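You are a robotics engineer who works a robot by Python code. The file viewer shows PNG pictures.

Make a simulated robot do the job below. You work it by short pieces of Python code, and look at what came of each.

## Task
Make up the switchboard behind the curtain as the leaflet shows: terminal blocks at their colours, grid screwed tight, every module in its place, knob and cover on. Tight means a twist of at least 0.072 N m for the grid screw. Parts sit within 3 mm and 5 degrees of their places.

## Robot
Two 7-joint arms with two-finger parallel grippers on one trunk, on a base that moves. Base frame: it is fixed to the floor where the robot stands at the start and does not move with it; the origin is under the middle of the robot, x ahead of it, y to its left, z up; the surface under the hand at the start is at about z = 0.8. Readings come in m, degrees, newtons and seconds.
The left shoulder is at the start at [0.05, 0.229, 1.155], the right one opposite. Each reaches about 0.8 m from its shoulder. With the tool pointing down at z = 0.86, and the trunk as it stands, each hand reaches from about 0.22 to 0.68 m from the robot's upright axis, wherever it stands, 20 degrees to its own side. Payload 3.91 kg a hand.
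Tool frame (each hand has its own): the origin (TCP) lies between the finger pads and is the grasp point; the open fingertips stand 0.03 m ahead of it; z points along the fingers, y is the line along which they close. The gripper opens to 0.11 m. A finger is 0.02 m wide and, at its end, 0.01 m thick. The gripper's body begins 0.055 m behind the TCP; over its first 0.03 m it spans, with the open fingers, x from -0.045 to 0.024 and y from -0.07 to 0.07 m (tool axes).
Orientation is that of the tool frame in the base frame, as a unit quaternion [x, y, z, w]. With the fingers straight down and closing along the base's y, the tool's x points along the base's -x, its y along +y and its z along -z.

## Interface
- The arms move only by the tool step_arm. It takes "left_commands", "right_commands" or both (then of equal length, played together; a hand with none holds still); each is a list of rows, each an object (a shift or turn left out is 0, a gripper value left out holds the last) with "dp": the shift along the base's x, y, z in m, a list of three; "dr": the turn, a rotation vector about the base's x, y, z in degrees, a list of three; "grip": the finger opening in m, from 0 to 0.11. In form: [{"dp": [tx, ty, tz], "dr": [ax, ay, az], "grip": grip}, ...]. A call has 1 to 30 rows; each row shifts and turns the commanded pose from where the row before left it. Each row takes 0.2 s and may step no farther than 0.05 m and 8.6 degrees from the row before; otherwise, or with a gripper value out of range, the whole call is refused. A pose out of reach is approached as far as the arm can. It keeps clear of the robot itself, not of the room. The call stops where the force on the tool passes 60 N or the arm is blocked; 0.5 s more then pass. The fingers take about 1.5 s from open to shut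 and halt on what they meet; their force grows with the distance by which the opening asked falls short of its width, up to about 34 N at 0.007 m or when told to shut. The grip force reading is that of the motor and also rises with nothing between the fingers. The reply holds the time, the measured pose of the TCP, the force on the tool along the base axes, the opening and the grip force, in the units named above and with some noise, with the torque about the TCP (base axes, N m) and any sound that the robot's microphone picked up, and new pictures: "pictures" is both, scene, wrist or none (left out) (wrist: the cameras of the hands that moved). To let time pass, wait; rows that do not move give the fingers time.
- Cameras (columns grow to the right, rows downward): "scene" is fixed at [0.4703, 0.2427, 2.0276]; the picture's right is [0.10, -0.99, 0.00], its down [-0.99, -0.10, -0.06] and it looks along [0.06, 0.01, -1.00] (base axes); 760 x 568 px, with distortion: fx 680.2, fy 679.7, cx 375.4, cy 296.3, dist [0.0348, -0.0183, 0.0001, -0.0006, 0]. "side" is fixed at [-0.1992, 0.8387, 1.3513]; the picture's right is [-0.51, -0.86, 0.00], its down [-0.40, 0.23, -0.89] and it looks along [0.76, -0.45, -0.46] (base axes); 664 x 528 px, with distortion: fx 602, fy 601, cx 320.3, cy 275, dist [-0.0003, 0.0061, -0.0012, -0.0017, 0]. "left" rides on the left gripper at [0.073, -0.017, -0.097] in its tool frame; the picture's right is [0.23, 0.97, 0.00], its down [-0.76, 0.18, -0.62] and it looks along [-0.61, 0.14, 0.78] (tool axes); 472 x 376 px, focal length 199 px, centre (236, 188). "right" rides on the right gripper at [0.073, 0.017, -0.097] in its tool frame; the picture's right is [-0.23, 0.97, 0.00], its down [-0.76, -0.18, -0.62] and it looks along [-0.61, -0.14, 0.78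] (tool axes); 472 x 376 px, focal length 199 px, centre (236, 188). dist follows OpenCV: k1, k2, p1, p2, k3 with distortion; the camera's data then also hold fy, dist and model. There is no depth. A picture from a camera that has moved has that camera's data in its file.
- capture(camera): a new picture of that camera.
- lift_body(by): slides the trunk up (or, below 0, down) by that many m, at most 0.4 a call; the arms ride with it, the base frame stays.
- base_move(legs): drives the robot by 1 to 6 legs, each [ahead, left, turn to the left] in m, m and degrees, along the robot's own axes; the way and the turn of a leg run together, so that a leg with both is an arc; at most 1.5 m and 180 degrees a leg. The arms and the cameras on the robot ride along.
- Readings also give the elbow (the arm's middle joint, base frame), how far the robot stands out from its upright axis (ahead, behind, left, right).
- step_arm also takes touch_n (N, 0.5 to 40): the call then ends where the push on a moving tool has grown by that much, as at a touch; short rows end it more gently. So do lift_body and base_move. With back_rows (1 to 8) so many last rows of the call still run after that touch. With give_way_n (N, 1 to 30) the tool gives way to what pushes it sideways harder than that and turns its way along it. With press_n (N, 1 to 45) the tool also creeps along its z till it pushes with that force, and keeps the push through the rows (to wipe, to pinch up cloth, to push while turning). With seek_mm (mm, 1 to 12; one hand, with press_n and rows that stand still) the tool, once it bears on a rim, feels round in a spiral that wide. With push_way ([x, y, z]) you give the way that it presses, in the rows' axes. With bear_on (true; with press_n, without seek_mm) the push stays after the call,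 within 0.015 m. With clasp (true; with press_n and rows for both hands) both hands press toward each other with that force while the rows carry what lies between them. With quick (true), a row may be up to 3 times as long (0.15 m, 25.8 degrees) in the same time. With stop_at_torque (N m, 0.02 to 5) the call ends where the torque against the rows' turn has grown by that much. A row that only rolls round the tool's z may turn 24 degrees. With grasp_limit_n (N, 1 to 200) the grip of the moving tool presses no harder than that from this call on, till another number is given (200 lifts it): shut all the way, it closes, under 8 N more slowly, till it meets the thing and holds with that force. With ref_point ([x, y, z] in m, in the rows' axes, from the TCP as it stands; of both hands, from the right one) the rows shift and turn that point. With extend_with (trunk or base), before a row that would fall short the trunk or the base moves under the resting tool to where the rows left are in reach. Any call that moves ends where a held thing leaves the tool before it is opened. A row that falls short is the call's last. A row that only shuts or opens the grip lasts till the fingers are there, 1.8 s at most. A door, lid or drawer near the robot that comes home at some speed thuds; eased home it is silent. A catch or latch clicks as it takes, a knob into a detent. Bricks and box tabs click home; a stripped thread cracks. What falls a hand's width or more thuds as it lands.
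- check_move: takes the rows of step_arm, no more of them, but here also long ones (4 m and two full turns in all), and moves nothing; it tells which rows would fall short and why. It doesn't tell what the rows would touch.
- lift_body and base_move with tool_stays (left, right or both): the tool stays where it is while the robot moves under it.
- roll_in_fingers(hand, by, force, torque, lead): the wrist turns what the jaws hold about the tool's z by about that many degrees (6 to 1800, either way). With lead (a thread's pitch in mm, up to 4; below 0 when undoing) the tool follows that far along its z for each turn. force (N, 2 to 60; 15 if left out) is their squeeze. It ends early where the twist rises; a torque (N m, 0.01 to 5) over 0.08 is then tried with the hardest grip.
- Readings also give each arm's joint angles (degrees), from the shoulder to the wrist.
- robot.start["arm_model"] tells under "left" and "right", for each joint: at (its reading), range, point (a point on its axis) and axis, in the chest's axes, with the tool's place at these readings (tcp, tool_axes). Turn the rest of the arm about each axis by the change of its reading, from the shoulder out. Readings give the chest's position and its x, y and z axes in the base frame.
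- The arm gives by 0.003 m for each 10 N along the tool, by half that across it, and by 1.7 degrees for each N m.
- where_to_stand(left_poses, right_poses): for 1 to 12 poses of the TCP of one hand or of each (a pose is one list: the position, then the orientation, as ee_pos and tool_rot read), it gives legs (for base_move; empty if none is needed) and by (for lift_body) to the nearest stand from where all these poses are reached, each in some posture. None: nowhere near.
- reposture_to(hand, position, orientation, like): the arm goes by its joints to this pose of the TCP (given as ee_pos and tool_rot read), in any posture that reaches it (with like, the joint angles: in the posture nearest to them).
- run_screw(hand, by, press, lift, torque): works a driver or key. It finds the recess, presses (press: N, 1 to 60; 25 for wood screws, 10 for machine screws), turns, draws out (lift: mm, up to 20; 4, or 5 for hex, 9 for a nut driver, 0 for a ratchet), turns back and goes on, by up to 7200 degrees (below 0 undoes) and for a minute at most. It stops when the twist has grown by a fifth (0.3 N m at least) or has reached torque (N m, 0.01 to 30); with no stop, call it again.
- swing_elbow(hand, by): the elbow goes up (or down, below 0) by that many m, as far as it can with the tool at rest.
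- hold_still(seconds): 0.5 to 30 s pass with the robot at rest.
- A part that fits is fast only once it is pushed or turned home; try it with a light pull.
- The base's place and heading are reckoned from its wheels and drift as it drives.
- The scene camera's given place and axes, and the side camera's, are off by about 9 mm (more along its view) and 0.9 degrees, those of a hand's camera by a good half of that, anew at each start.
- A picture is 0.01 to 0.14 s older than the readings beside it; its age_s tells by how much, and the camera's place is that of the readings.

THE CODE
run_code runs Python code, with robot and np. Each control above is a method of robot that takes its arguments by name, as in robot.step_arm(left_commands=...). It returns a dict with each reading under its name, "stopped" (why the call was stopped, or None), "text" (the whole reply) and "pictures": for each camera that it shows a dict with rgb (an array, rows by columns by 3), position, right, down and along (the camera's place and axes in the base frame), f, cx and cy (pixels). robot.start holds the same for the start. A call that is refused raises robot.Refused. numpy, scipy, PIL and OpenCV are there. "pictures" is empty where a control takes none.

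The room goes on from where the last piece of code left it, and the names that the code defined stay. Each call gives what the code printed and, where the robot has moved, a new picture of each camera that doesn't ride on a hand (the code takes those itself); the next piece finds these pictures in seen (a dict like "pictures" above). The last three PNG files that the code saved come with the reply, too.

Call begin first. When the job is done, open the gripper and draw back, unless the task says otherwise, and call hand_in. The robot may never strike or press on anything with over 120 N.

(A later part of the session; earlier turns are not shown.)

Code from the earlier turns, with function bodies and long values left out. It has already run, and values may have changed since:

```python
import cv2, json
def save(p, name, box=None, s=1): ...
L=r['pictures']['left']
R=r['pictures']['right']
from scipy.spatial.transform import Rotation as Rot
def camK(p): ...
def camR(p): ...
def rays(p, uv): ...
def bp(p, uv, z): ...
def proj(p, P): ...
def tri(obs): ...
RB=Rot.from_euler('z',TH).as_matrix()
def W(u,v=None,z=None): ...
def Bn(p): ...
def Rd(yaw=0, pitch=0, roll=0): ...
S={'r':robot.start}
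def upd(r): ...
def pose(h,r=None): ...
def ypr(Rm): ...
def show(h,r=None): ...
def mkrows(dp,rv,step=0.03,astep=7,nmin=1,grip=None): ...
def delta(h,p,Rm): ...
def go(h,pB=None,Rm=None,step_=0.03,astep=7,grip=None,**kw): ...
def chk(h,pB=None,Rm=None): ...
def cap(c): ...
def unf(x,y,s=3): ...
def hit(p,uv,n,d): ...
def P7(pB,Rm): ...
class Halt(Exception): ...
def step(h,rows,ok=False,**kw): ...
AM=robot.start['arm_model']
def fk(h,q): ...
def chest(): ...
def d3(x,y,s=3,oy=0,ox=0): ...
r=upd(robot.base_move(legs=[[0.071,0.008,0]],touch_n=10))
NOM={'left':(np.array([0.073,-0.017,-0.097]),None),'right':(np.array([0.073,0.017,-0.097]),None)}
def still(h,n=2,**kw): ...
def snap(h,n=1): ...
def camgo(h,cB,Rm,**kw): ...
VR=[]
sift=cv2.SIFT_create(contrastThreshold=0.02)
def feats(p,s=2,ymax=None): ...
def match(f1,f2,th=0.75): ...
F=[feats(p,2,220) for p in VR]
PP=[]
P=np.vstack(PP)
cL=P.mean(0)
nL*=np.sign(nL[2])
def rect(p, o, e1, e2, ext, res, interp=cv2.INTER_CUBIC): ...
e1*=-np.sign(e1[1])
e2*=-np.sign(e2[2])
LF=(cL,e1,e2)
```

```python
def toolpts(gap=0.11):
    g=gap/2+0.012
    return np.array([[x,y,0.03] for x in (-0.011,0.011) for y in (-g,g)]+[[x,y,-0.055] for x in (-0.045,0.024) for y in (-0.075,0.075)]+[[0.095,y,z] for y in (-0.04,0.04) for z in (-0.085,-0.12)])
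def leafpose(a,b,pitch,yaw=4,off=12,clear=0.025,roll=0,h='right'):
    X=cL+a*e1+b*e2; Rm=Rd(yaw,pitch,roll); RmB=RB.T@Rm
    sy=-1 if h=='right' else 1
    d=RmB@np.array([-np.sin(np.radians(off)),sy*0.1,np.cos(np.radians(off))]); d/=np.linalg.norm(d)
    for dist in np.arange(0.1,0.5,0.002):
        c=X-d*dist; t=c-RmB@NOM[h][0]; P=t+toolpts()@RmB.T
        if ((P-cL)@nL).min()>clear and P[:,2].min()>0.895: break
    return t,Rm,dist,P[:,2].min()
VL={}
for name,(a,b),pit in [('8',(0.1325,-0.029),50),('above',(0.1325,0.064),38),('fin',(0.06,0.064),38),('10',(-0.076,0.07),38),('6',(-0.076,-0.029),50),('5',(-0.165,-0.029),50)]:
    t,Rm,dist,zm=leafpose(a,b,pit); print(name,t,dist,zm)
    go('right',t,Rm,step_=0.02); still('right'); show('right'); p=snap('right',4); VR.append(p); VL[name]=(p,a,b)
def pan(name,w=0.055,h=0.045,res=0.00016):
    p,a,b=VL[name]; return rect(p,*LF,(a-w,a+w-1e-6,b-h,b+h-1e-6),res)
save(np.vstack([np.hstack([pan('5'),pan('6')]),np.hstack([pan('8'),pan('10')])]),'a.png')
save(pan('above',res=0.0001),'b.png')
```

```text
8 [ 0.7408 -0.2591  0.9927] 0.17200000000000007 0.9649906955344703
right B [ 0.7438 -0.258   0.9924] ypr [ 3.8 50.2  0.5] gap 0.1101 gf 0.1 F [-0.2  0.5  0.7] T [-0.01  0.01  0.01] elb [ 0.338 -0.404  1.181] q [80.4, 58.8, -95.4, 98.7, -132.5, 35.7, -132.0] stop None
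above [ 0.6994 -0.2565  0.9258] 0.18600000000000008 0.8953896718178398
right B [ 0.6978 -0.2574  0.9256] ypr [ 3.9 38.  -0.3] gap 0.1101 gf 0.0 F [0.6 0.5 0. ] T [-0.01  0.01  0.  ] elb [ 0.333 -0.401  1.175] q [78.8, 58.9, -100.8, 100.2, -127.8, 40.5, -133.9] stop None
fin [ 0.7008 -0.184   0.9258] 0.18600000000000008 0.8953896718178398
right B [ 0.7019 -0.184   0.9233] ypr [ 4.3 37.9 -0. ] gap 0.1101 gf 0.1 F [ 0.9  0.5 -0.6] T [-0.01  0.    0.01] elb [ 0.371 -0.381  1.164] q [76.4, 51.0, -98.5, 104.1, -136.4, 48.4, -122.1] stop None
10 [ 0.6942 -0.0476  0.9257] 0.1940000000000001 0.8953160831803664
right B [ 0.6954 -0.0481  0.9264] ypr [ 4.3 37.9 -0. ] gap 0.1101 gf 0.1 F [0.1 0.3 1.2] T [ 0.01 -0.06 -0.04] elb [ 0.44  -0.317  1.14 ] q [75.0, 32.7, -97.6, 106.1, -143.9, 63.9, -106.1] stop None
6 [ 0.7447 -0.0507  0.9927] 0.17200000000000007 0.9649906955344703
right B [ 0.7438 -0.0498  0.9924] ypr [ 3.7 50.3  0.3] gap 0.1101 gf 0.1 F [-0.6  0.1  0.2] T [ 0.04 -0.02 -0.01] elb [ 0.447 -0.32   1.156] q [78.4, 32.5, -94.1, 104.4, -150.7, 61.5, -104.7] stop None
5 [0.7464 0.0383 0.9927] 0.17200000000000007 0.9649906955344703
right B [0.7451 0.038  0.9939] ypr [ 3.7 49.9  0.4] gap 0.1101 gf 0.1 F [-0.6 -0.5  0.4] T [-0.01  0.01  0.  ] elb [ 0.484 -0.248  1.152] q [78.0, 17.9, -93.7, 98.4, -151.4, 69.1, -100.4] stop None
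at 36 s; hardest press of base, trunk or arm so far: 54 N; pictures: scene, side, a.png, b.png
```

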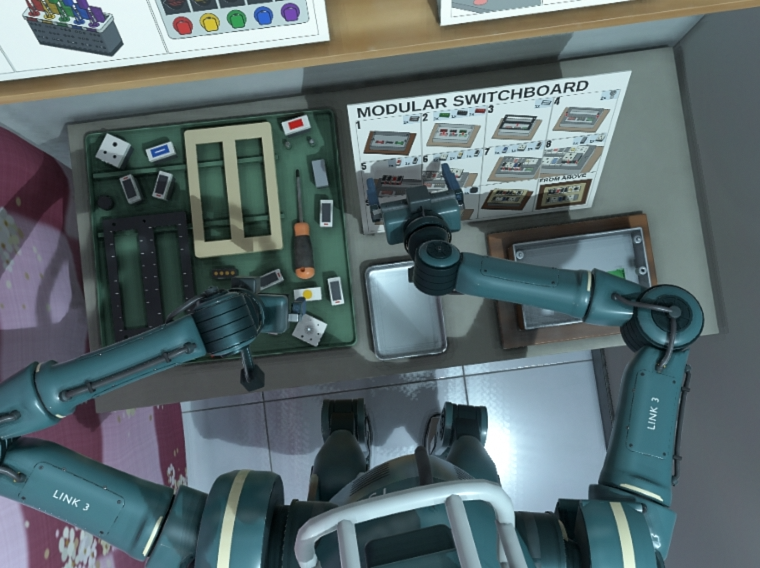

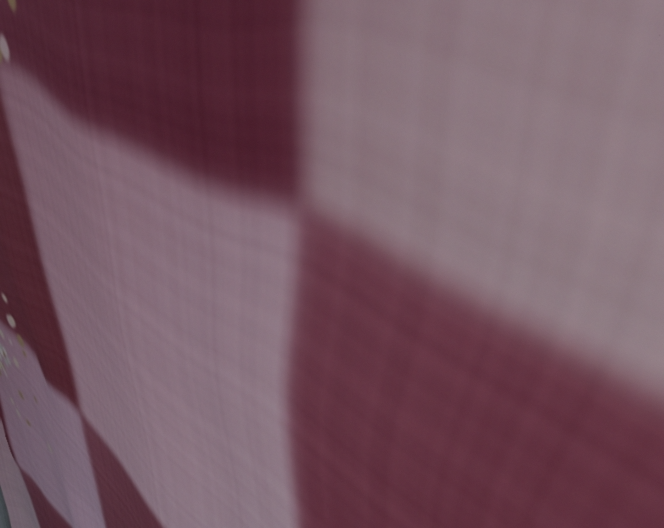

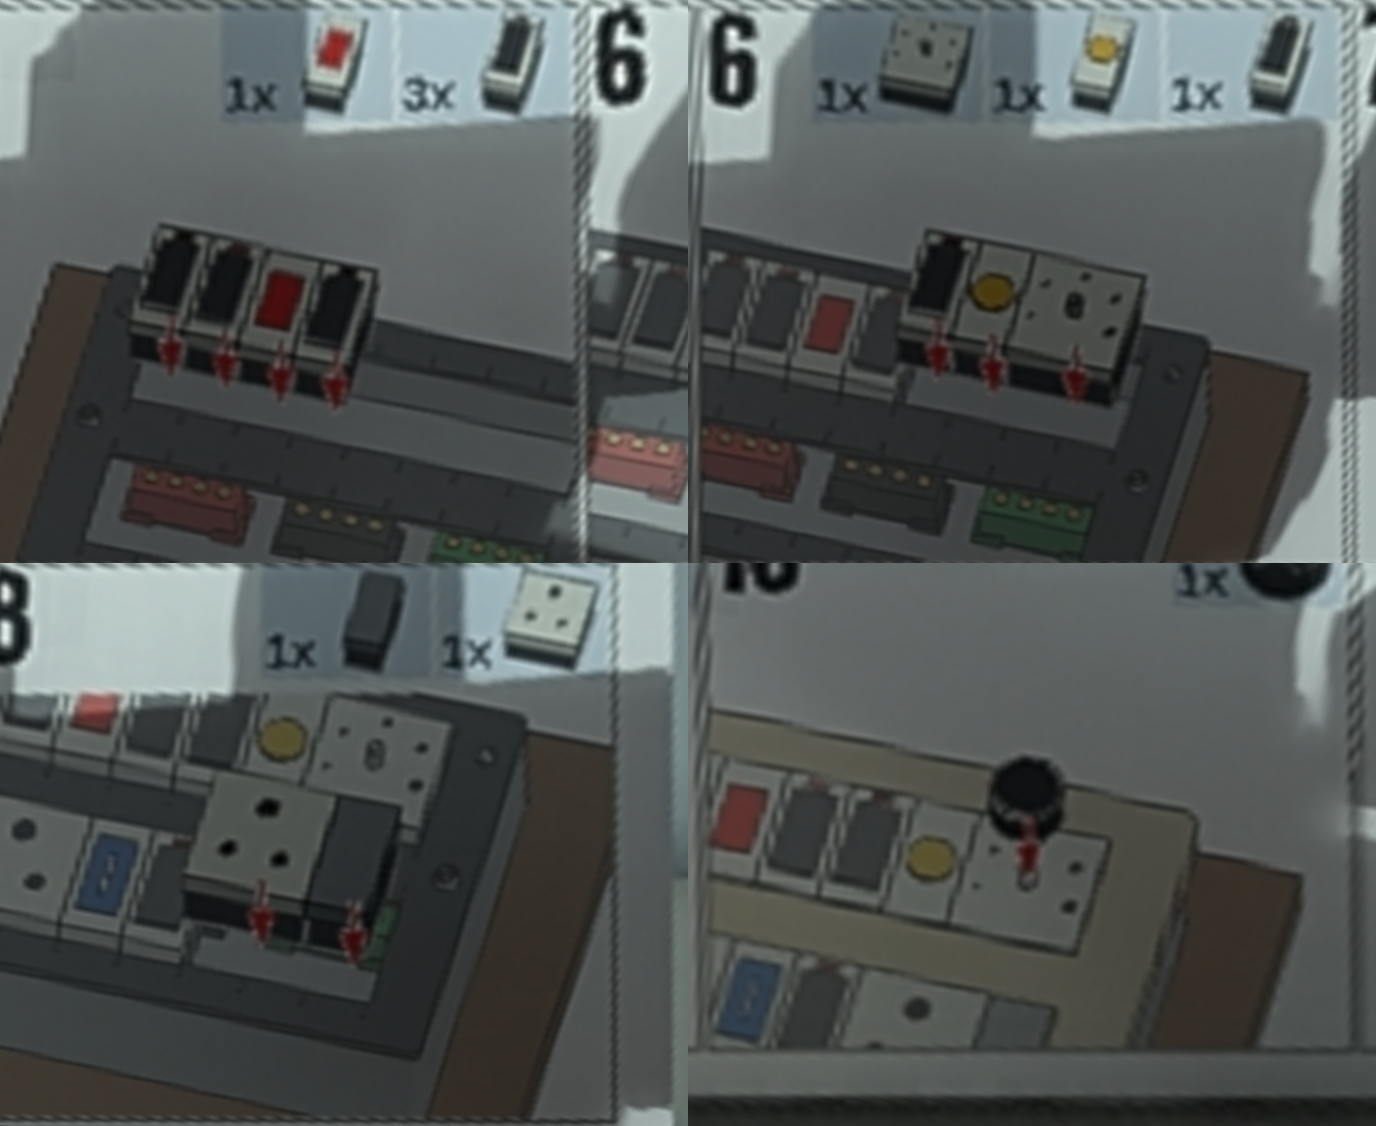

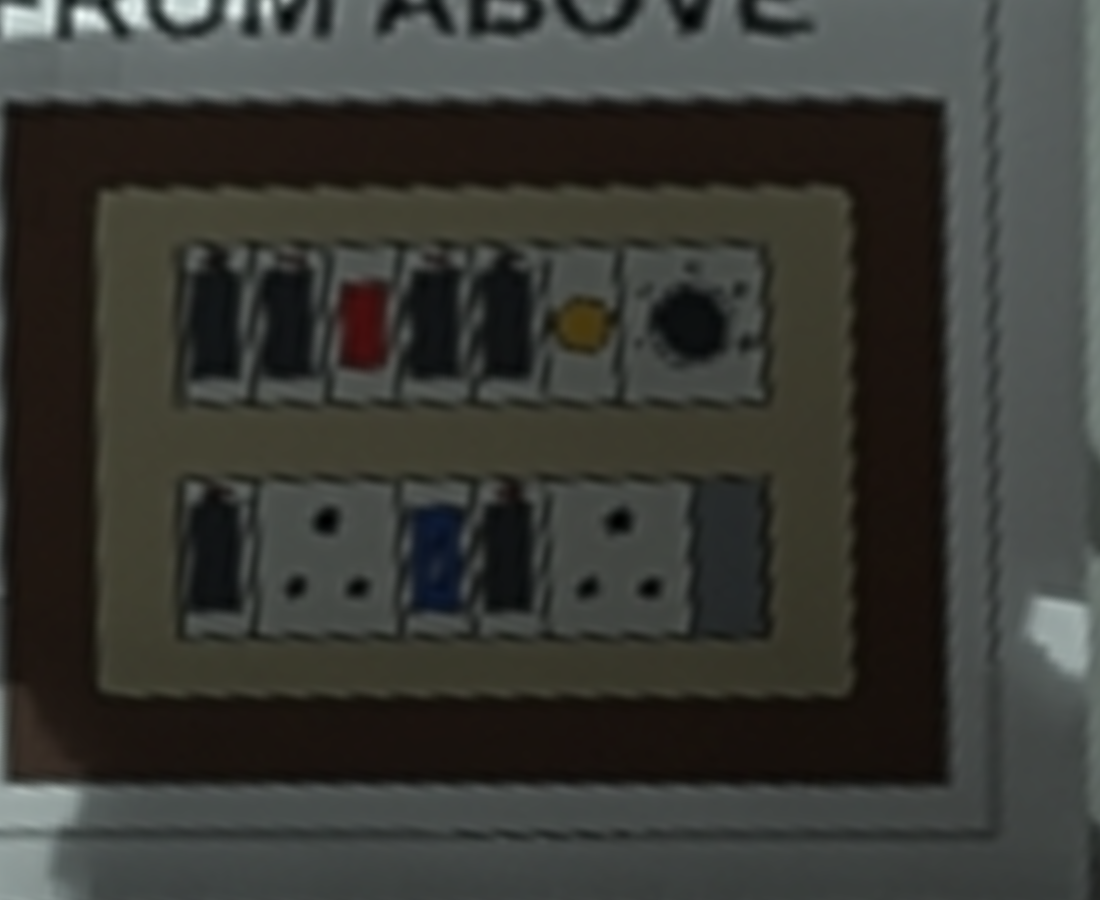

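```python
for name,(a,b),pit in [('2',(-0.076,-0.113),60),('3',(0.028,-0.113),60),('4',(0.1325,-0.113),60),('7',(0.028,-0.029),50)]:
    t,Rm,dist,zm=leafpose(a,b,pit,clear=0.03); 
    go('right',t,Rm,step_=0.02); still('right'); p=snap('right',4); VR.append(p); VL[name]=(p,a,b)
def gam(im,g=0.6): return (255*(im/255.)**g).astype(np.uint8)
save(gam(np.vstack([np.hstack([pan('2'),pan('3')]),np.hstack([pan('4'),pan('7')])])),'a.png')
def rz(a): return Rot.from_euler('z',a,degrees=True).as_matrix()
go('right',[0.66,-0.1,1.04],Rd(0,50)); show('right')
print(S['r']['text'])
for a in (-90,90): print(chk('right',None,Rd(0,50)@rz(a)))
```

```text
right B [ 0.6588 -0.1002  1.04  ] ypr [ 0.5 50.2  0.2] gap 0.1101 gf 0.0 F [-0.1 -0.3  1.3] T [ 0.    0.01 -0.01] elb [ 0.388 -0.374  1.19 ] q [84.4, 47.9, -94.9, 126.9, -147.9, 70.7, -99.8] stop None
time_s: 46.6
left_ee_pos: [0.5066, 0.4097, 1.0793]
left_tool_rot: [-0.024, 0.996, 0.002, 0.088]
left_contact_force: [-0.6, 0.3, 0.6]
left_wrist_torque: [0.03, 0.01, 0.03]
left_finger_gap: 0.1099
left_gripper_force: 0.0
left_joint angles: [-53.9, 115.0, 62.8, 134.9, 95.3, -80.0, 66.7]
left_elbow: [0.3186, 0.6659, 1.2946]
right_ee_pos: [0.6644, 0.0517, 1.04]
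right_tool_rot: [-0.108, 0.899, 0.052, 0.421]
right_contact_force: [0.0, -0.3, 1.3]
right_wrist_torque: [0.0, 0.01, -0.01]
right_finger_gap: 0.1101
right_gripper_force: 0.0
right_joint angles: [84.4, 47.9, -94.9, 126.9, -147.9, 70.7, -99.8]
right_elbow: [0.4632, -0.2764, 1.1902]
right joints allow a turn about the tool's z of: [310.0, -110.0]
trunk travel left (down, up): [-0.433, 0.07]
robot x, y, heading: [0.1701, 0.1554, 2.9]
stands out: [0.529, 0.295, 0.567, 0.506]
chest position: [0.1691, 0.1549, 1.2127]
chest axes: [[0.9986, 0.0525, -0.0001], [-0.0525, 0.9986, 0.0], [0.0001, 0.0, 1.0]]
hardest press of base, trunk or arm so far: 54 N
stops so far: 4
every row is in reach
every row is in reach
at 47 s; hardest press of base, trunk or arm so far: 54 N; pictures: scene, side, a.png
```

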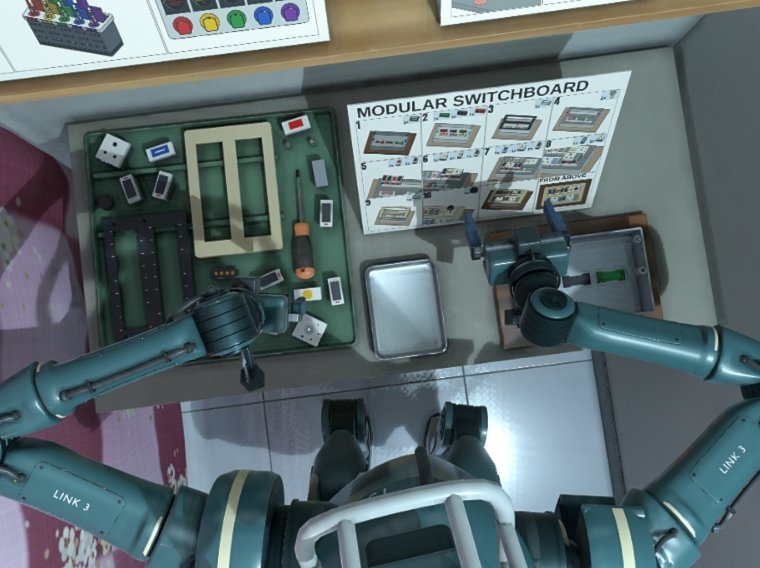

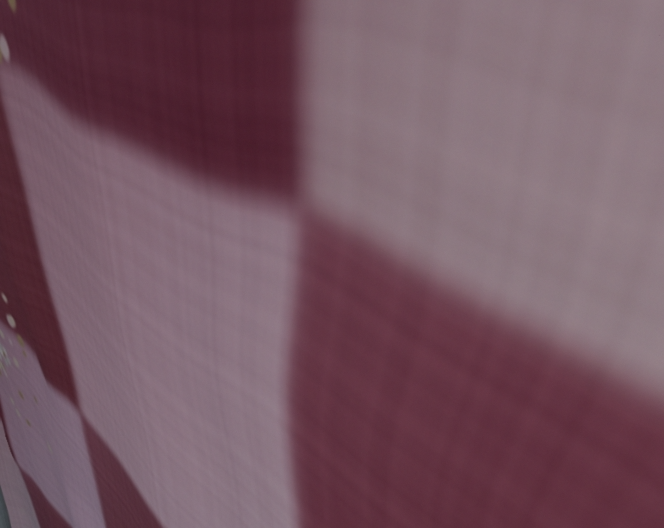

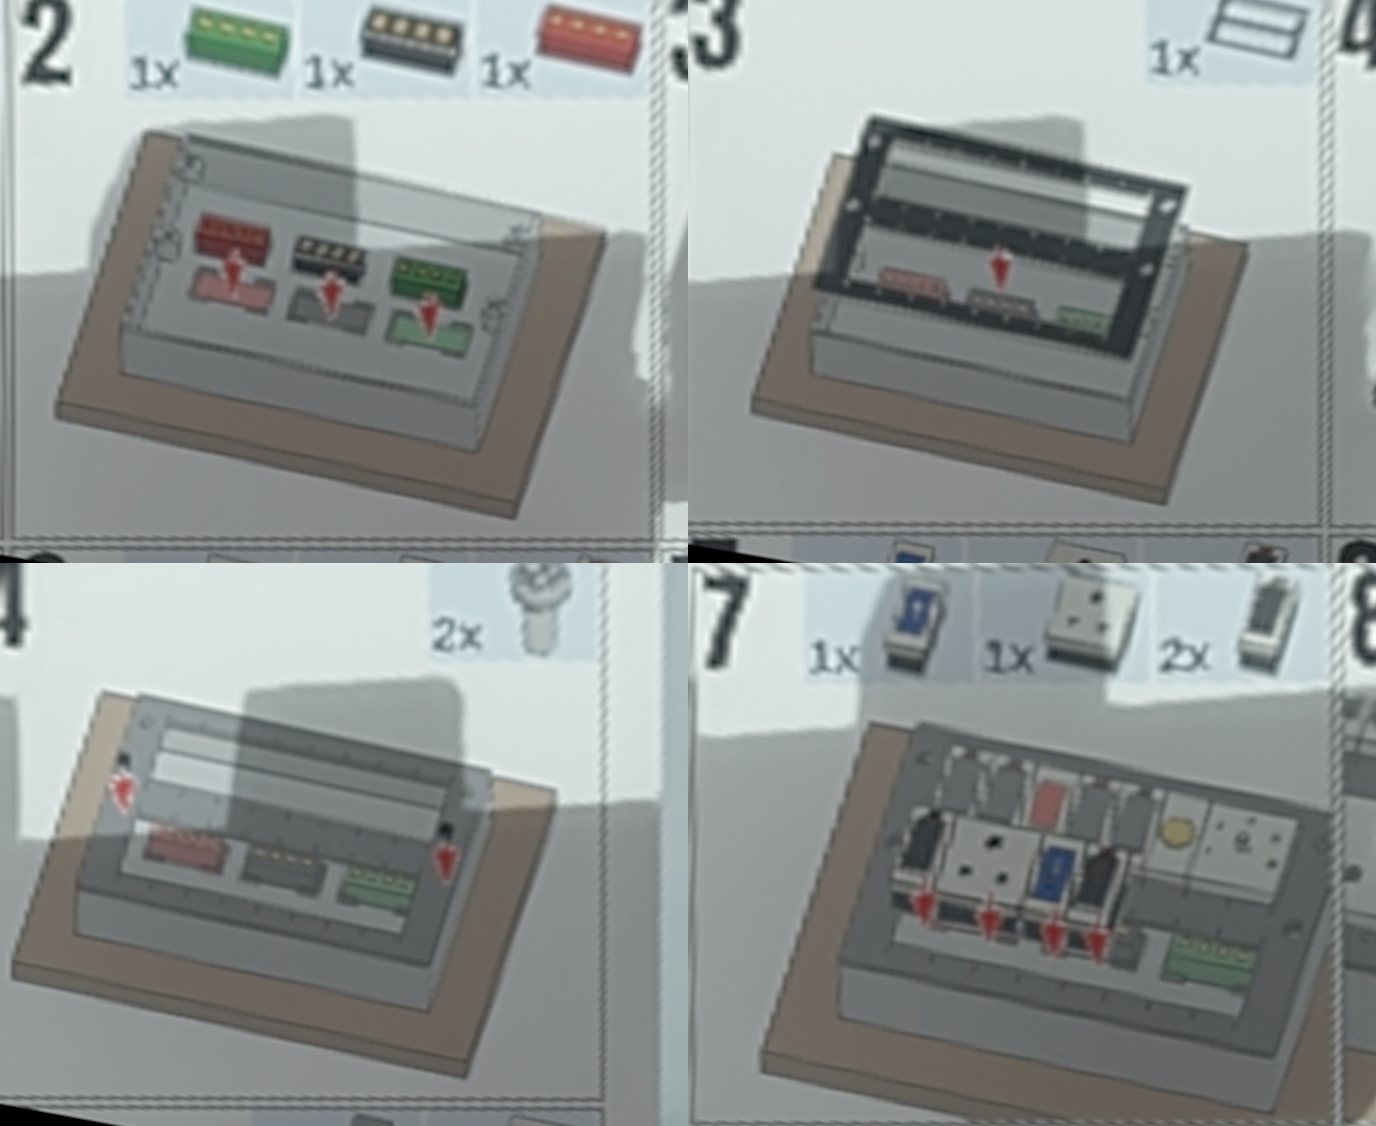

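```python
def aimpose(h,X,az,pit,spin,dist,off=16):
    sy=-1 if h=='right' else 1
    dt=np.array([-np.sin(np.radians(off)),sy*0.1,np.cos(np.radians(off))]); dt/=np.linalg.norm(dt)
    A=Rot.align_vectors([[0,0,1.]],[dt])[0].as_matrix()
    Rm=Rd(az,pit)@rz(spin)@A; RmB=RB.T@Rm
    c=np.array(X)-RmB@dt*dist; t=c-RmB@NOM[h][0]
    P=t+toolpts()@RmB.T
    return t,Rm,((P-cL)@nL).min(),P[:,2].min()
Xc=cL+(-0.03)*e1+(-0.03)*e2
for az,pit,spin,dist in [(0,60,-45,0.25),(5,60,-80,0.25),(25,55,-20,0.24),(25,70,30,0.25),(5,55,70,0.24),(0,45,110,0.25),(0,50,150,0.26),(0,45,185,0.26),(-10,50,120,0.23),(-20,45,60,0.24),(-20,60,10,0.23),(0,35,0,0.25)]:
    t,Rm,cl,zm=aimpose('right',Xc,az,pit,spin,dist)
    c=chk('right',t,Rm)
    if cl<0.04 or zm<0.91 or 'every row' not in c: print('skip',az,pit,spin,cl,zm,c); continue
    go('right',t,Rm,step_=0.02); still('right'); show('right'); VR.append(snap('right',2))
ims=[p['rgb'][:240] for p in VR[13:]]
while len(ims)%3: ims.append(ims[0]*0)
save(np.vstack([np.hstack(ims[i:i+3]) for i in range(0,len(ims),3)]),'a.png')
```

```text
right B [ 0.6757 -0.0677  1.0168] ypr [ 50.2  26.1 -38.2] gap 0.1101 gf 0.1 F [-0.6 -1.1  0.2] T [-0.01  0.    0.  ] elb [ 0.451 -0.317  1.222] q [93.6, 32.7, -106.2, 118.2, -140.5, 77.4, -134.4] stop None
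right B [ 0.6585 -0.0604  0.998 ] ypr [ 76.6  -0.1 -52.8] gap 0.1101 gf 0.0 F [-0.6 -0.3 -0.5] T [-0.02  0.01 -0.02] elb [ 0.468 -0.293  1.248] q [98.8, 26.3, -119.7, 121.8, -150.1, 80.9, -154.4] stop None
right B [ 0.7015 -0.1204  1.0275] ypr [ 49.7  35.2 -15.3] gap 0.1101 gf 0.2 F [-0.6 -0.7  0.3] T [ 0.01 -0.01  0.01] elb [ 0.387 -0.378  1.237] q [97.7, 48.7, -106.4, 108.4, -109.5, 44.8, -165.6] stop None
right B [ 0.6802 -0.1677  0.9998] ypr [-15.7  44.1  45.5] gap 0.1101 gf 0.1 F [ 0.2 -0.4 -0.8] T [-0.02 -0.03  0.01] elb [ 0.306 -0.419  1.181] q [80.7, 65.2, -100.2, 107.4, -78.6, 14.9, -167.0] stop None
right B [ 0.6793 -0.146   0.9978] ypr [-60.    7.2  56.9] gap 0.1101 gf 0.0 F [ 0.6 -0.  -0.8] T [-0.02  0.    0.  ] elb [ 0.308 -0.407  1.137] q [60.0, 61.5, -76.8, 116.1, -138.8, 32.0, -61.9] stop None
right B [ 0.6626 -0.1316  0.9995] ypr [-92.  -24.6  53. ] gap 0.1101 gf 0.0 F [-0.3  0.3 -0.5] T [ 0.01 -0.01  0.01] elb [ 0.303 -0.39   1.092] q [46.0, 56.8, -61.9, 123.4, -153.2, 49.3, -11.9] stop None
skip 0 50 150 0.118788713147013 0.9320869631791736 right hand would fall short: row 2, 3 (row 2: joint 5 at its end (1 is at the shoulder); short by 0.006 m and 6.0 degrees; another posture of the arm reaches the last pose; with extend_with the robot looks for a place from which the rows are in reach)
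skip 0 45 185 0.11461296668724795 0.9680586083638779 right hand would fall short: row 2, 3, 4, 5, 6 (row 2: joint 5 at its end (1 is at the shoulder); short by 0.003 m and 3.0 degrees; another posture of the arm reaches the last pose; with extend_with the robot looks for a place from which the rows are in reach)
skip -10 50 120 0.0895509798739585 0.905793594938951 right hand would fall short: row 2 (row 2: joint 5 at its end (1 is at the shoulder); short by 0.019 m and 11.0 degrees; another posture of the arm reaches the last pose; with extend_with the robot looks for a place from which the rows are in reach)
right B [ 0.6883 -0.1077  1.0196] ypr [-76.5   8.9  44. ] gap 0.1101 gf 0.1 F [ 0.2 -0.3  0.3] T [ 0.01 -0.   -0.03] elb [ 0.382 -0.363  1.128] q [65.9, 45.3, -73.6, 117.5, -142.6, 71.0, -44.0] stop None
right B [ 0.6959 -0.0805  1.0141] ypr [-32.6  43.3  17.1] gap 0.1101 gf 0.0 F [0.4 0.3 0.2] T [ 0.   -0.03  0.01] elb [ 0.431 -0.333  1.162] q [77.7, 36.3, -89.2, 114.5, -146.9, 79.3, -80.7] stop None
right B [ 0.7313 -0.1015  1.0571] ypr [ 1.1 18.6  5.4] gap 0.1101 gf 0.1 F [ 0.4 -0.6  0.4] T [ 0.02 -0.01  0.  ] elb [ 0.449 -0.32   1.209] q [88.1, 33.2, -83.7, 89.2, -100.9, 78.1, -135.6] stop None
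at 67 s; hardest press of base, trunk or arm so far: 54 N; pictures: scene, side, a.png
```

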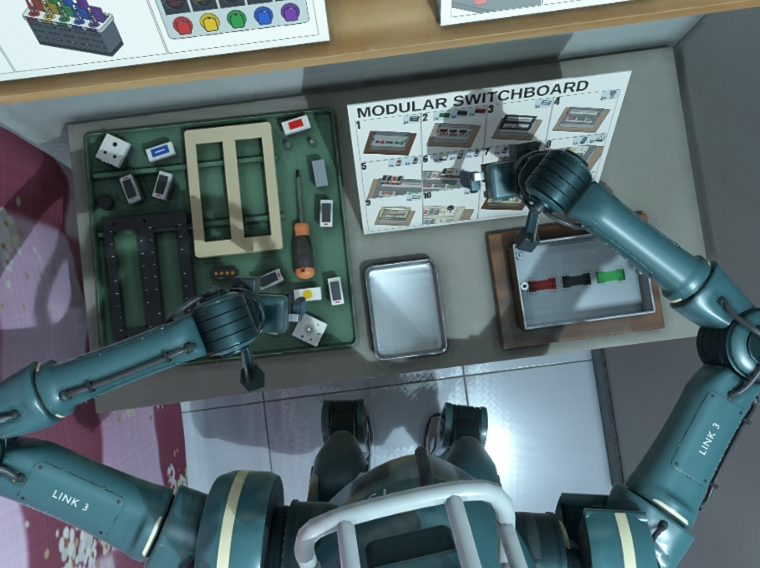

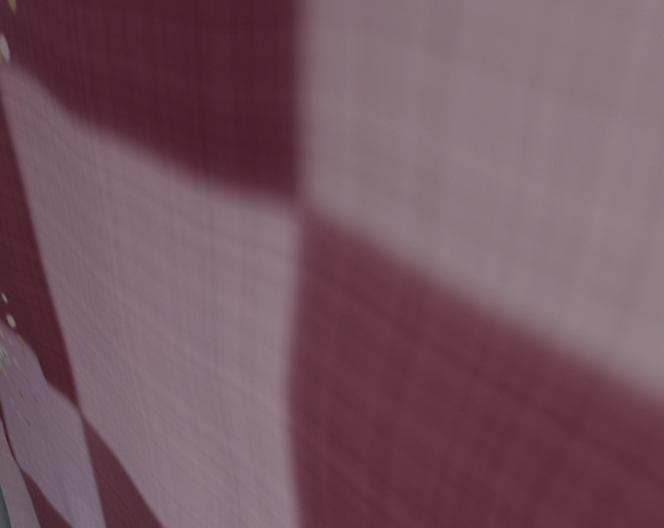

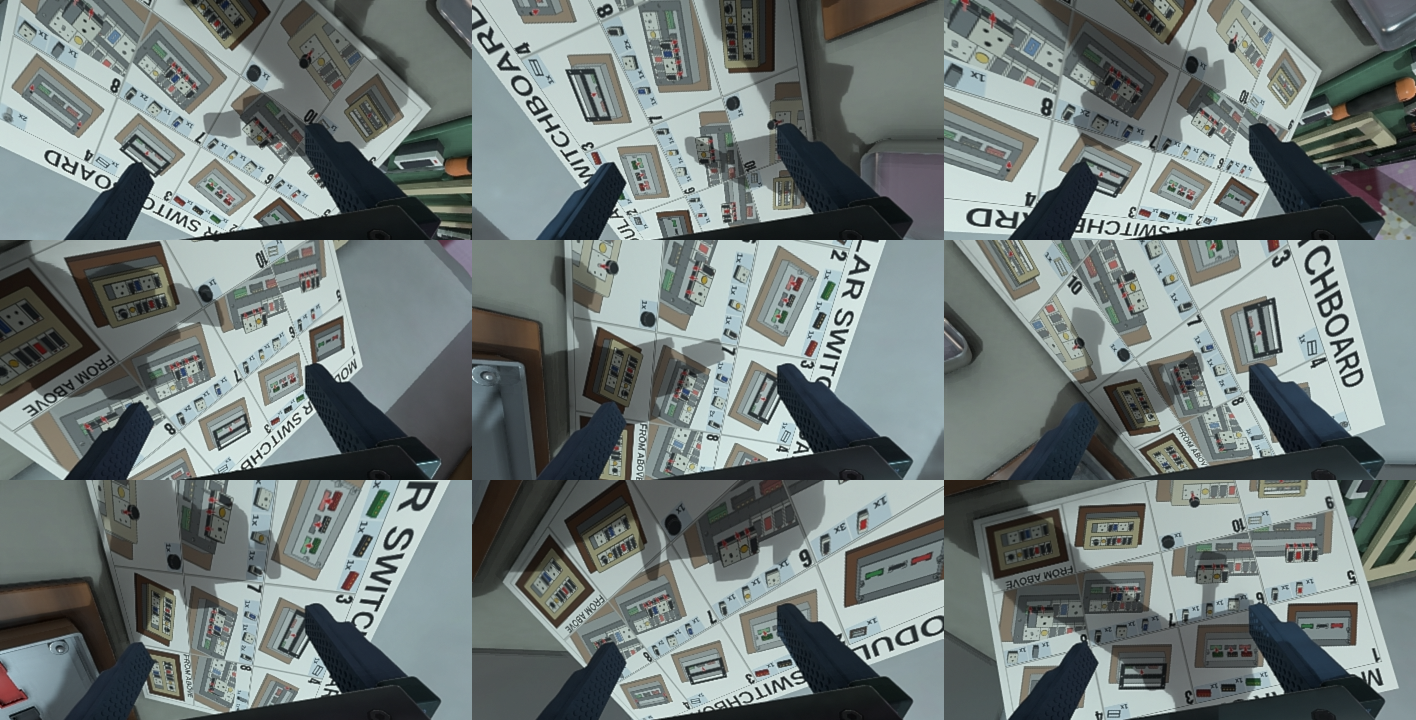

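```python
go('right',[0.60,-0.23,1.03],Rd(0,0)); show('right')
VLf=[]
Xc=cL+(-0.11)*e1+(-0.03)*e2
for az,pit,spin,dist in [(-15,45,0,0.28),(-10,60,0,0.22),(-25,55,30,0.25),(-10,55,65,0.25),(-5,50,90,0.25),(0,60,20,0.2),(10,60,-20,0.24),(5,50,-55,0.24),(-5,50,-90,0.25),(-20,50,-60,0.24),(-30,60,-20,0.24),(0,35,0,0.25),(-10,70,0,0.25)]:
    t,Rm,cl,zm=aimpose('left',Xc,az,pit,spin,dist)
    c=chk('left',t,Rm)
    if cl<0.035 or zm<0.9 or 'every row' not in c: print('skip',az,pit,spin,cl,zm,c); continue
    go('left',t,Rm,step_=0.02); still('left'); show('left'); VLf.append(snap('left',2))
ims=[p['rgb'][:240] for p in VLf]
while len(ims)%3: ims.append(ims[0]*0)
save(np.vstack([np.hstack(ims[i:i+3]) for i in range(0,len(ims),3)]),'a.png')
```

```text
right B [ 0.6007 -0.2277  1.0287] ypr [-0.   0.2 -0. ] gap 0.1101 gf 0.0 F [ 0.1 -0.2 -0.1] T [-0.01 -0.02  0.03] elb [ 0.351 -0.397  1.207] q [86.7, 56.2, -85.2, 104.6, -91.4, 92.2, -141.7] stop None
skip -15 45 0 0.0953625530788274 1.0305032531323923 left hand would fall short: row 4, 5, 6 (row 4: joint 1, 2 at its end (1 is at the shoulder); short by 0.013 m and 1.0 degrees; another posture of the arm reaches the last pose; with extend_with the robot looks for a place from which the rows are in reach)
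skip -10 60 0 0.05748639924661866 0.9766768057286616 left hand would fall short: row 4, 5, 6, 7 (row 4: joint 1, 2 at its end (1 is at the shoulder); short by 0.005 m and 0.0 degrees; another posture of the arm reaches the last pose; with extend_with the robot looks for a place from which the rows are in reach)
skip -25 55 30 0.074385882271169 0.9786375973270754 left hand would fall short: row 4, 5, 6 (row 4: joint 1, 2 at its end (1 is at the shoulder); short by 0.034 m and 6.0 degrees; another posture of the arm reaches the last pose; with extend_with the robot looks for a place from which the rows are in reach)
skip -10 55 65 0.0909204436528124 0.9483313321057921 left hand would fall short: row 3, 4, 5, 6, 7 (row 3: joint 1, 2 at its end (1 is at the shoulder); short by 0.018 m and 3.0 degrees; another posture of the arm reaches the last pose; with extend_with the robot looks for a place from which the rows are in reach)
skip -5 50 90 0.08628834859074197 0.9419639318703743 left hand would fall short: row 3, 4, 5, 6, 7, 8 (row 3: joint 1, 2 at its end (1 is at the shoulder); short by 0.016 m and 4.0 degrees; another posture of the arm reaches the last pose; with extend_with the robot looks for a place from which the rows are in reach)
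skip 0 60 20 0.04807600974575942 0.9548972786975446 left hand would fall short: row 4, 5, 6, 7 (row 4: joint 1, 2 at its end (1 is at the shoulder); short by 0.047 m and 5.0 degrees; another posture of the arm reaches the last pose; with extend_with the robot looks for a place from which the rows are in reach)
skip 10 60 -20 0.09243417981955387 0.9646880657718357 left hand would fall short: row 4, 5, 6, 7 (row 4: joint 1, 2 at its end (1 is at the shoulder); short by 0.021 m and 3.0 degrees; another posture of the arm reaches the last pose; with extend_with the robot looks for a place from which the rows are in reach)
skip 5 50 -55 0.08546546262410828 0.9459339603761105 left hand would fall short: row 4, 5, 6 (row 4: joint 1, 2 at its end (1 is at the shoulder); short by 0.009 m and 2.0 degrees; another posture of the arm reaches the last pose; with extend_with the robot looks for a place from which the rows are in reach)
skip -5 50 -90 0.09506075824915886 0.928635739101988 left hand would fall short: row 5, 6, 7 (row 5: joint 1, 7 at its end (1 is at the shoulder); short by 0.01 m and 4.0 degrees; another posture of the arm reaches the last pose; with extend_with the robot looks for a place from which the rows are in reach)
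skip -20 50 -60 0.0674505163153859 0.9420869848594999 left hand would fall short: row 6 (row 6: joint 1, 2 at its end (1 is at the shoulder); short by 0.042 m and 9.0 degrees; another posture of the arm reaches the last pose; with extend_with the robot looks for a place from which the rows are in reach)
skip -30 60 -20 0.04618008214315399 0.9646880657718357 left hand would fall short: row 6 (row 6: joint 1, 2 at its end (1 is at the shoulder); short by 0.048 m and 7.0 degrees; another posture of the arm reaches the last pose; with extend_with the robot looks for a place from which the rows are in reach)
skip 0 35 0 0.0704043332016144 1.0176959747019003 left hand would fall short: row 4, 5, 6, 7 (row 4: joint 1, 2 at its end (1 is at the shoulder); short by 0.019 m and 1.0 degrees; another posture of the arm reaches the last pose; with extend_with the robot looks for a place from which the rows are in reach)
skip -10 70 0 0.09333020673706272 0.977118642909577 left hand would fall short: row 4, 5, 6 (row 4: joint 1, 2 at its end (1 is at the shoulder); short by 0.033 m and 5.0 degrees; another posture of the arm reaches the last pose; with extend_with the robot looks for a place from which the rows are in reach)
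Traceback (most recent call last):
  File "code16", line 12, in <module>
    save(np.vstack([np.hstack(ims[i:i+3]) for i in range(0,len(ims),3)]),'a.png')
         ~~~~~~~~~^^^^^^^^^^^^^^^^^^^^^^^^^^^^^^^^^^^^^^^^^^^^^^^^^^^^^^
ValueError: need at least one array to concatenate
at 69 s; hardest press of base, trunk or arm so far: 54 N; pictures: scene, side
```

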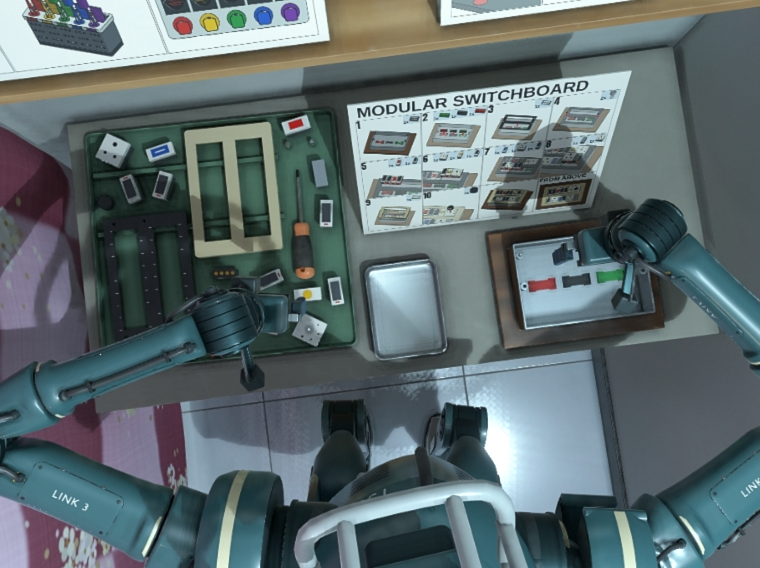

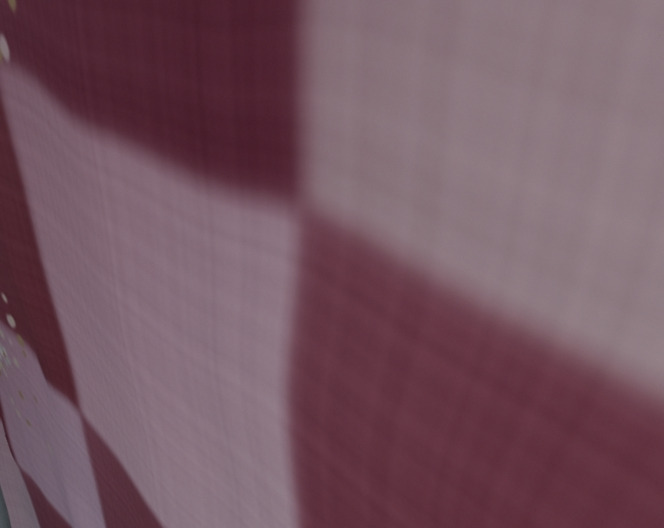

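```python
go('right',[0.60,-0.15,1.05],Rd(0,0)); show('right')
r=upd(robot.base_move(legs=[[0,0,-12]],touch_n=10)); print(r['text'])
print(Bn(r['chest position'])); show('left'); show('right')
from scipy.optimize import least_squares
def ik(h,pB,Rm,q0,w=0.0005):
    c,Rc=chest(); pt=Rc.T@(W(pB)-c); Rt=Rc.T@Rm
    rg=np.array(AM[h]['range'])
    def f(q):
        p,Rq,_=fk(h,q); return np.r_[(p-pt)*10,Rot.from_matrix(Rq@Rt.T).as_rotvec()*2,w*0.1*(q-q0)]
    s=least_squares(f,np.clip(q0,rg[:,0]+1,rg[:,1]-1),bounds=(rg[:,0],rg[:,1]))
    p,Rq,pts=fk(h,s.x); return s.x,np.linalg.norm(p-pt),Bn(c+pts@Rc.T)
print(fk('left',[86.7,56.2,-85.2,104.6,-91.4,92.2,-141.7])[:2]); print(fk('right',[86.7,56.2,-85.2,104.6,-91.4,92.2,-141.7])[:2])
print(fk('left',[86.7,56.2,85.2,104.6,91.4,92.2,141.7])[:2])
print(AM['left']['axis'],AM['right']['axis'])
```

```text
right B [ 0.5992 -0.1517  1.0504] ypr [-0.2  0.2 -0.4] gap 0.1101 gf 0.1 F [-0.1  0.8 -0.6] T [0.03 0.02 0.  ] elb [ 0.394 -0.371  1.218] q [90.1, 46.9, -85.7, 107.9, -88.9, 94.3, -128.8] stop None
time_s: 72.5
left_ee_pos: [0.5527, 0.3339, 1.0813]
left_tool_rot: [0.082, 0.993, -0.008, 0.088]
left_contact_force: [-0.5, -0.2, 0.1]
left_wrist_torque: [-0.02, 0.0, 0.0]
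left_finger_gap: 0.1099
left_gripper_force: 0.1
left_joint angles: [-54.6, 114.9, 63.0, 135.0, 94.8, -79.9, 66.8]
left_elbow: [0.4214, 0.6238, 1.2955]
right_ee_pos: [0.5723, -0.1043, 1.0496]
right_tool_rot: [-0.006, 1.0, -0.001, 0.002]
right_contact_force: [0.3, 0.8, -0.3]
right_wrist_torque: [0.02, 0.01, 0.03]
right_finger_gap: 0.1101
right_gripper_force: 0.1
right_joint angles: [90.1, 46.9, -85.7, 107.9, -88.8, 94.2, -129.0]
right_elbow: [0.3713, -0.3262, 1.2173]
trunk travel left (down, up): [-0.435, 0.068]
robot x, y, heading: [0.1731, 0.1547, -9.1]
stands out: [0.486, 0.295, 0.567, 0.504]
chest position: [0.1701, 0.154, 1.2144]
chest axes: [[0.987, -0.1608, 0.0], [0.1608, 0.987, 0.0001], [0.0, -0.0001, 1.0]]
hardest press of base, trunk or arm so far: 54 N
stops so far: 4
[0.2006 0.1114 1.2144]
left B [0.614  0.1999 1.0813] ypr [-22.5  10.1  -0.1] gap 0.1099 gf 0.1 F [-0.5 -0.1  0.1] T [-0.02  0.    0.  ] elb [0.552 0.512 1.296] q [-54.6, 114.9, 63.0, 135.0, 94.8, -79.9, 66.8] stop None
right B [ 0.5338 -0.2313  1.0496] ypr [-12.4   0.2  -0.1] gap 0.1101 gf 0.1 F [ 0.5  0.7 -0.3] T [0.02 0.01 0.03] elb [ 0.288 -0.402  1.217] q [90.1, 46.9, -85.7, 107.9, -88.8, 94.2, -129.0] stop None
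(array([ 0.454 ,  0.2646, -0.1867]), array([[-0.9848,  0.1734,  0.0047],
       [ 0.1734,  0.9849, -0.0017],
       [-0.005 , -0.0008, -1.    ]]))
(array([ 0.454 , -0.2647, -0.1867]), array([[-0.9848, -0.1735,  0.0049],
       [-0.1735,  0.9848,  0.0016],
       [-0.0051,  0.0008, -1.    ]]))
(array([-0.084 ,  0.6256, -0.1558]), array([[ 0.5306, -0.8436, -0.0827],
       [-0.8426, -0.5355,  0.0569],
       [-0.0922,  0.0395, -0.995 ]]))
[[0.0, -1.0, 0.0], [0.9522, 0.0, 0.3055], [0.119, -0.9211, -0.3707], [0.3484, 0.3884, -0.8531], [-0.8867, 0.4317, -0.1655], [-0.4377, -0.8991, -0.0002], [-0.0007, 0.0001, 1.0]] [[0.0, -1.0, 0.0], [0.3121, 0.0, -0.9501], [0.9439, -0.1134, 0.3101], [-0.3268, -0.1867, 0.9265], [0.175, 0.9514, 0.2534], [-0.9835, 0.181, -0.0005], [0.0009, 0.0025, -1.0]]
at 72 s; hardest press of base, trunk or arm so far: 54 N; pictures: scene, side
```

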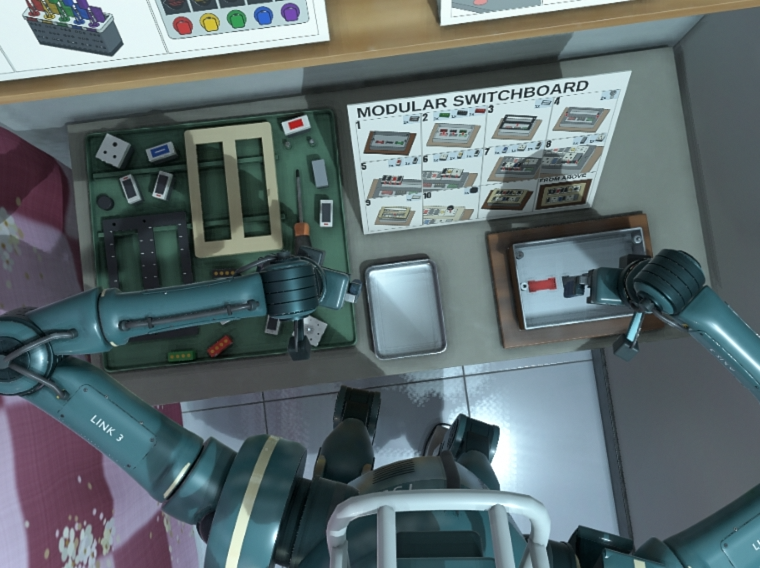

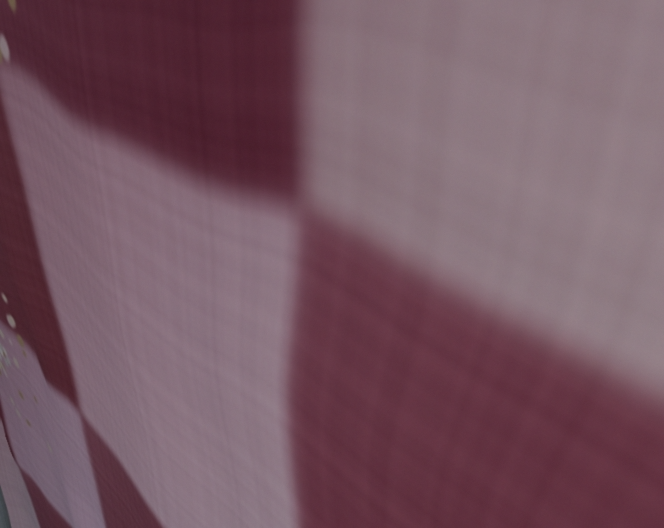

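```python
q0=np.array(S['r']['left_joint angles'])
tB=[0.62,0.33,1.05]; Rt=Rd(-20,0)
q1,e,pts=ik('left',tB,Rt,np.array([100,55,-95,115,90,-90,40.])); print(q1,e,pts[3])
c,Rc=chest()
for s in np.linspace(0,1,11):
    p,Rq,pts=fk('left',q0+(q1-q0)*s); print(round(s,1),Bn(c+Rc@p),Bn(c+Rc@pts[3]),Bn(c+Rc@pts[5]))
```

```text
[100.3258  91.1989 -94.536  131.2386  93.6674 -94.4912  42.5399] 2.5218324388954573e-07 [0.4645 0.5861 1.2153]
0.0 [0.6136 0.1987 1.0789] [0.5535 0.5098 1.2921] [0.583  0.2118 1.2659]
0.1 [0.6296 0.2395 1.0864] [0.5276 0.5281 1.3087] [0.5913 0.2365 1.2725]
0.2 [0.6384 0.278  1.0925] [0.5009 0.5463 1.3146] [0.5977 0.2641 1.2776]
0.3 [0.6406 0.3109 1.0947] [0.4762 0.5631 1.3107] [0.6018 0.2917 1.2796]
0.4 [0.6384 0.3354 1.0919] [0.4561 0.5771 1.2988] [0.6041 0.3162 1.2778]
0.5 [0.6338 0.3504 1.0849] [0.4424 0.5875 1.2816] [0.6057 0.3352 1.2722]
0.6 [0.629  0.3561 1.0755] [0.4358 0.5938 1.262 ] [0.6075 0.347  1.264 ]
0.7 [0.6249 0.3539 1.0658] [0.4362 0.5962 1.2433] [0.6101 0.3512 1.2552]
0.8 [0.622  0.3467 1.0578] [0.4424 0.595  1.228 ] [0.6134 0.3485 1.2476]
0.9 [0.6204 0.3377 1.0523] [0.4526 0.5913 1.2183] [0.6169 0.3406 1.2423]
1.0 [0.62 0.33 1.05] [0.4645 0.5861 1.2153] [0.6201 0.3301 1.24  ]
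at 72 s; hardest press of base, trunk or arm so far: 54 N; pictures: none, as the robot has not moved
```

```python
tB=[0.69,0.28,1.02]; Rt=Rd(-20,10)
q1,e,pts=ik('left',tB,Rt,np.array([70,60,-70,115,90,-100,40.])); print(q1,e,pts[3])
mx=0
for s in np.linspace(0,1,11):
    p,Rq,pts=fk('left',q0+(q1-q0)*s); print(round(s,1),Bn(c+Rc@p),Bn(c+Rc@pts[3]),Bn(c+Rc@pts[5])); mx=max(mx,Bn(c+Rc@pts[3])[1])
if mx<0.615:
    r=upd(robot.reposture_to(hand='left',position=W(tB).tolist(),orientation=Rot.from_matrix(Rt).as_quat().tolist(),like=q1.tolist())); print(r['text']); show('left')
```

```text
[ 68.5453  79.4243 -68.1395 123.2052  80.0745 -85.6884  45.4163] 1.7300553404598773e-07 [0.5157 0.5553 1.1939]
0.0 [0.6136 0.1987 1.0789] [0.5535 0.5098 1.2921] [0.583  0.2118 1.2659]
0.1 [0.6359 0.2353 1.0834] [0.5295 0.5299 1.2999] [0.5965 0.2384 1.2693]
0.2 [0.6513 0.2695 1.0856] [0.5067 0.5483 1.2985] [0.6075 0.2665 1.2704]
0.3 [0.6609 0.2982 1.0835] [0.4872 0.5639 1.2891] [0.616  0.2931 1.2681]
0.4 [0.6664 0.319  1.0768] [0.4729 0.5757 1.2736] [0.6228 0.3154 1.2617]
0.5 [0.6698 0.3304 1.0663] [0.465  0.583  1.2544] [0.6288 0.3309 1.2518]
0.6 [0.6726 0.3321 1.0538] [0.4642 0.5856 1.2342] [0.6349 0.3381 1.2399]
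0.7 [0.6757 0.3254 1.0414] [0.4701 0.5834 1.2158] [0.6413 0.3366 1.2279]
0.8 [0.6794 0.3123 1.0309] [0.4818 0.5771 1.2016] [0.6478 0.327  1.2177]
0.9 [0.6841 0.2961 1.0236] [0.4977 0.5674 1.1939] [0.654  0.3111 1.2106]
1.0 [0.69 0.28 1.02] [0.5157 0.5553 1.1939] [0.6591 0.2913 1.2071]
time_s: 76.9
left_ee_pos: [0.6079, 0.4285, 1.0198]
left_tool_rot: [0.061, 0.994, -0.004, 0.087]
left_contact_force: [0.2, -0.4, 0.0]
left_wrist_torque: [-0.02, 0.01, 0.03]
left_finger_gap: 0.1099
left_gripper_force: 0.1
left_joint angles: [56.1, 78.0, -56.3, 123.2, 77.4, -87.2, 45.2]
left_elbow: [0.3752, 0.6569, 1.1888]
right_ee_pos: [0.5724, -0.1039, 1.0494]
right_tool_rot: [-0.007, 1.0, -0.002, 0.001]
right_contact_force: [-0.8, 0.1, -0.5]
right_wrist_torque: [0.0, 0.0, -0.01]
right_finger_gap: 0.1101
right_gripper_force: 0.2
right_joint angles: [87.7, 46.9, -84.3, 108.0, -90.5, 94.3, -129.0]
right_elbow: [0.3729, -0.3247, 1.2157]
trunk travel left (down, up): [-0.435, 0.068]
robot x, y, heading: [0.1731, 0.1547, -9.0]
stands out: [0.486, 0.295, 0.596, 0.504]
chest position: [0.1698, 0.1543, 1.224]
chest axes: [[0.9871, -0.1604, 0.0], [0.1604, 0.9871, 0.0], [0.0, 0.0, 1.0]]
hardest press of base, trunk or arm so far: 54 N
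stops so far: 4
left B [0.6892 0.2796 1.0198] ypr [-20.1  10.    0.2] gap 0.1099 gf 0.1 F [ 0.1 -0.4  0. ] T [-0.02  0.01  0.03] elb [0.514 0.555 1.189] q [56.1, 78.0, -56.3, 123.2, 77.4, -87.2, 45.2] stop None
at 77 s; hardest press of base, trunk or arm so far: 54 N; pictures: scene, side
```

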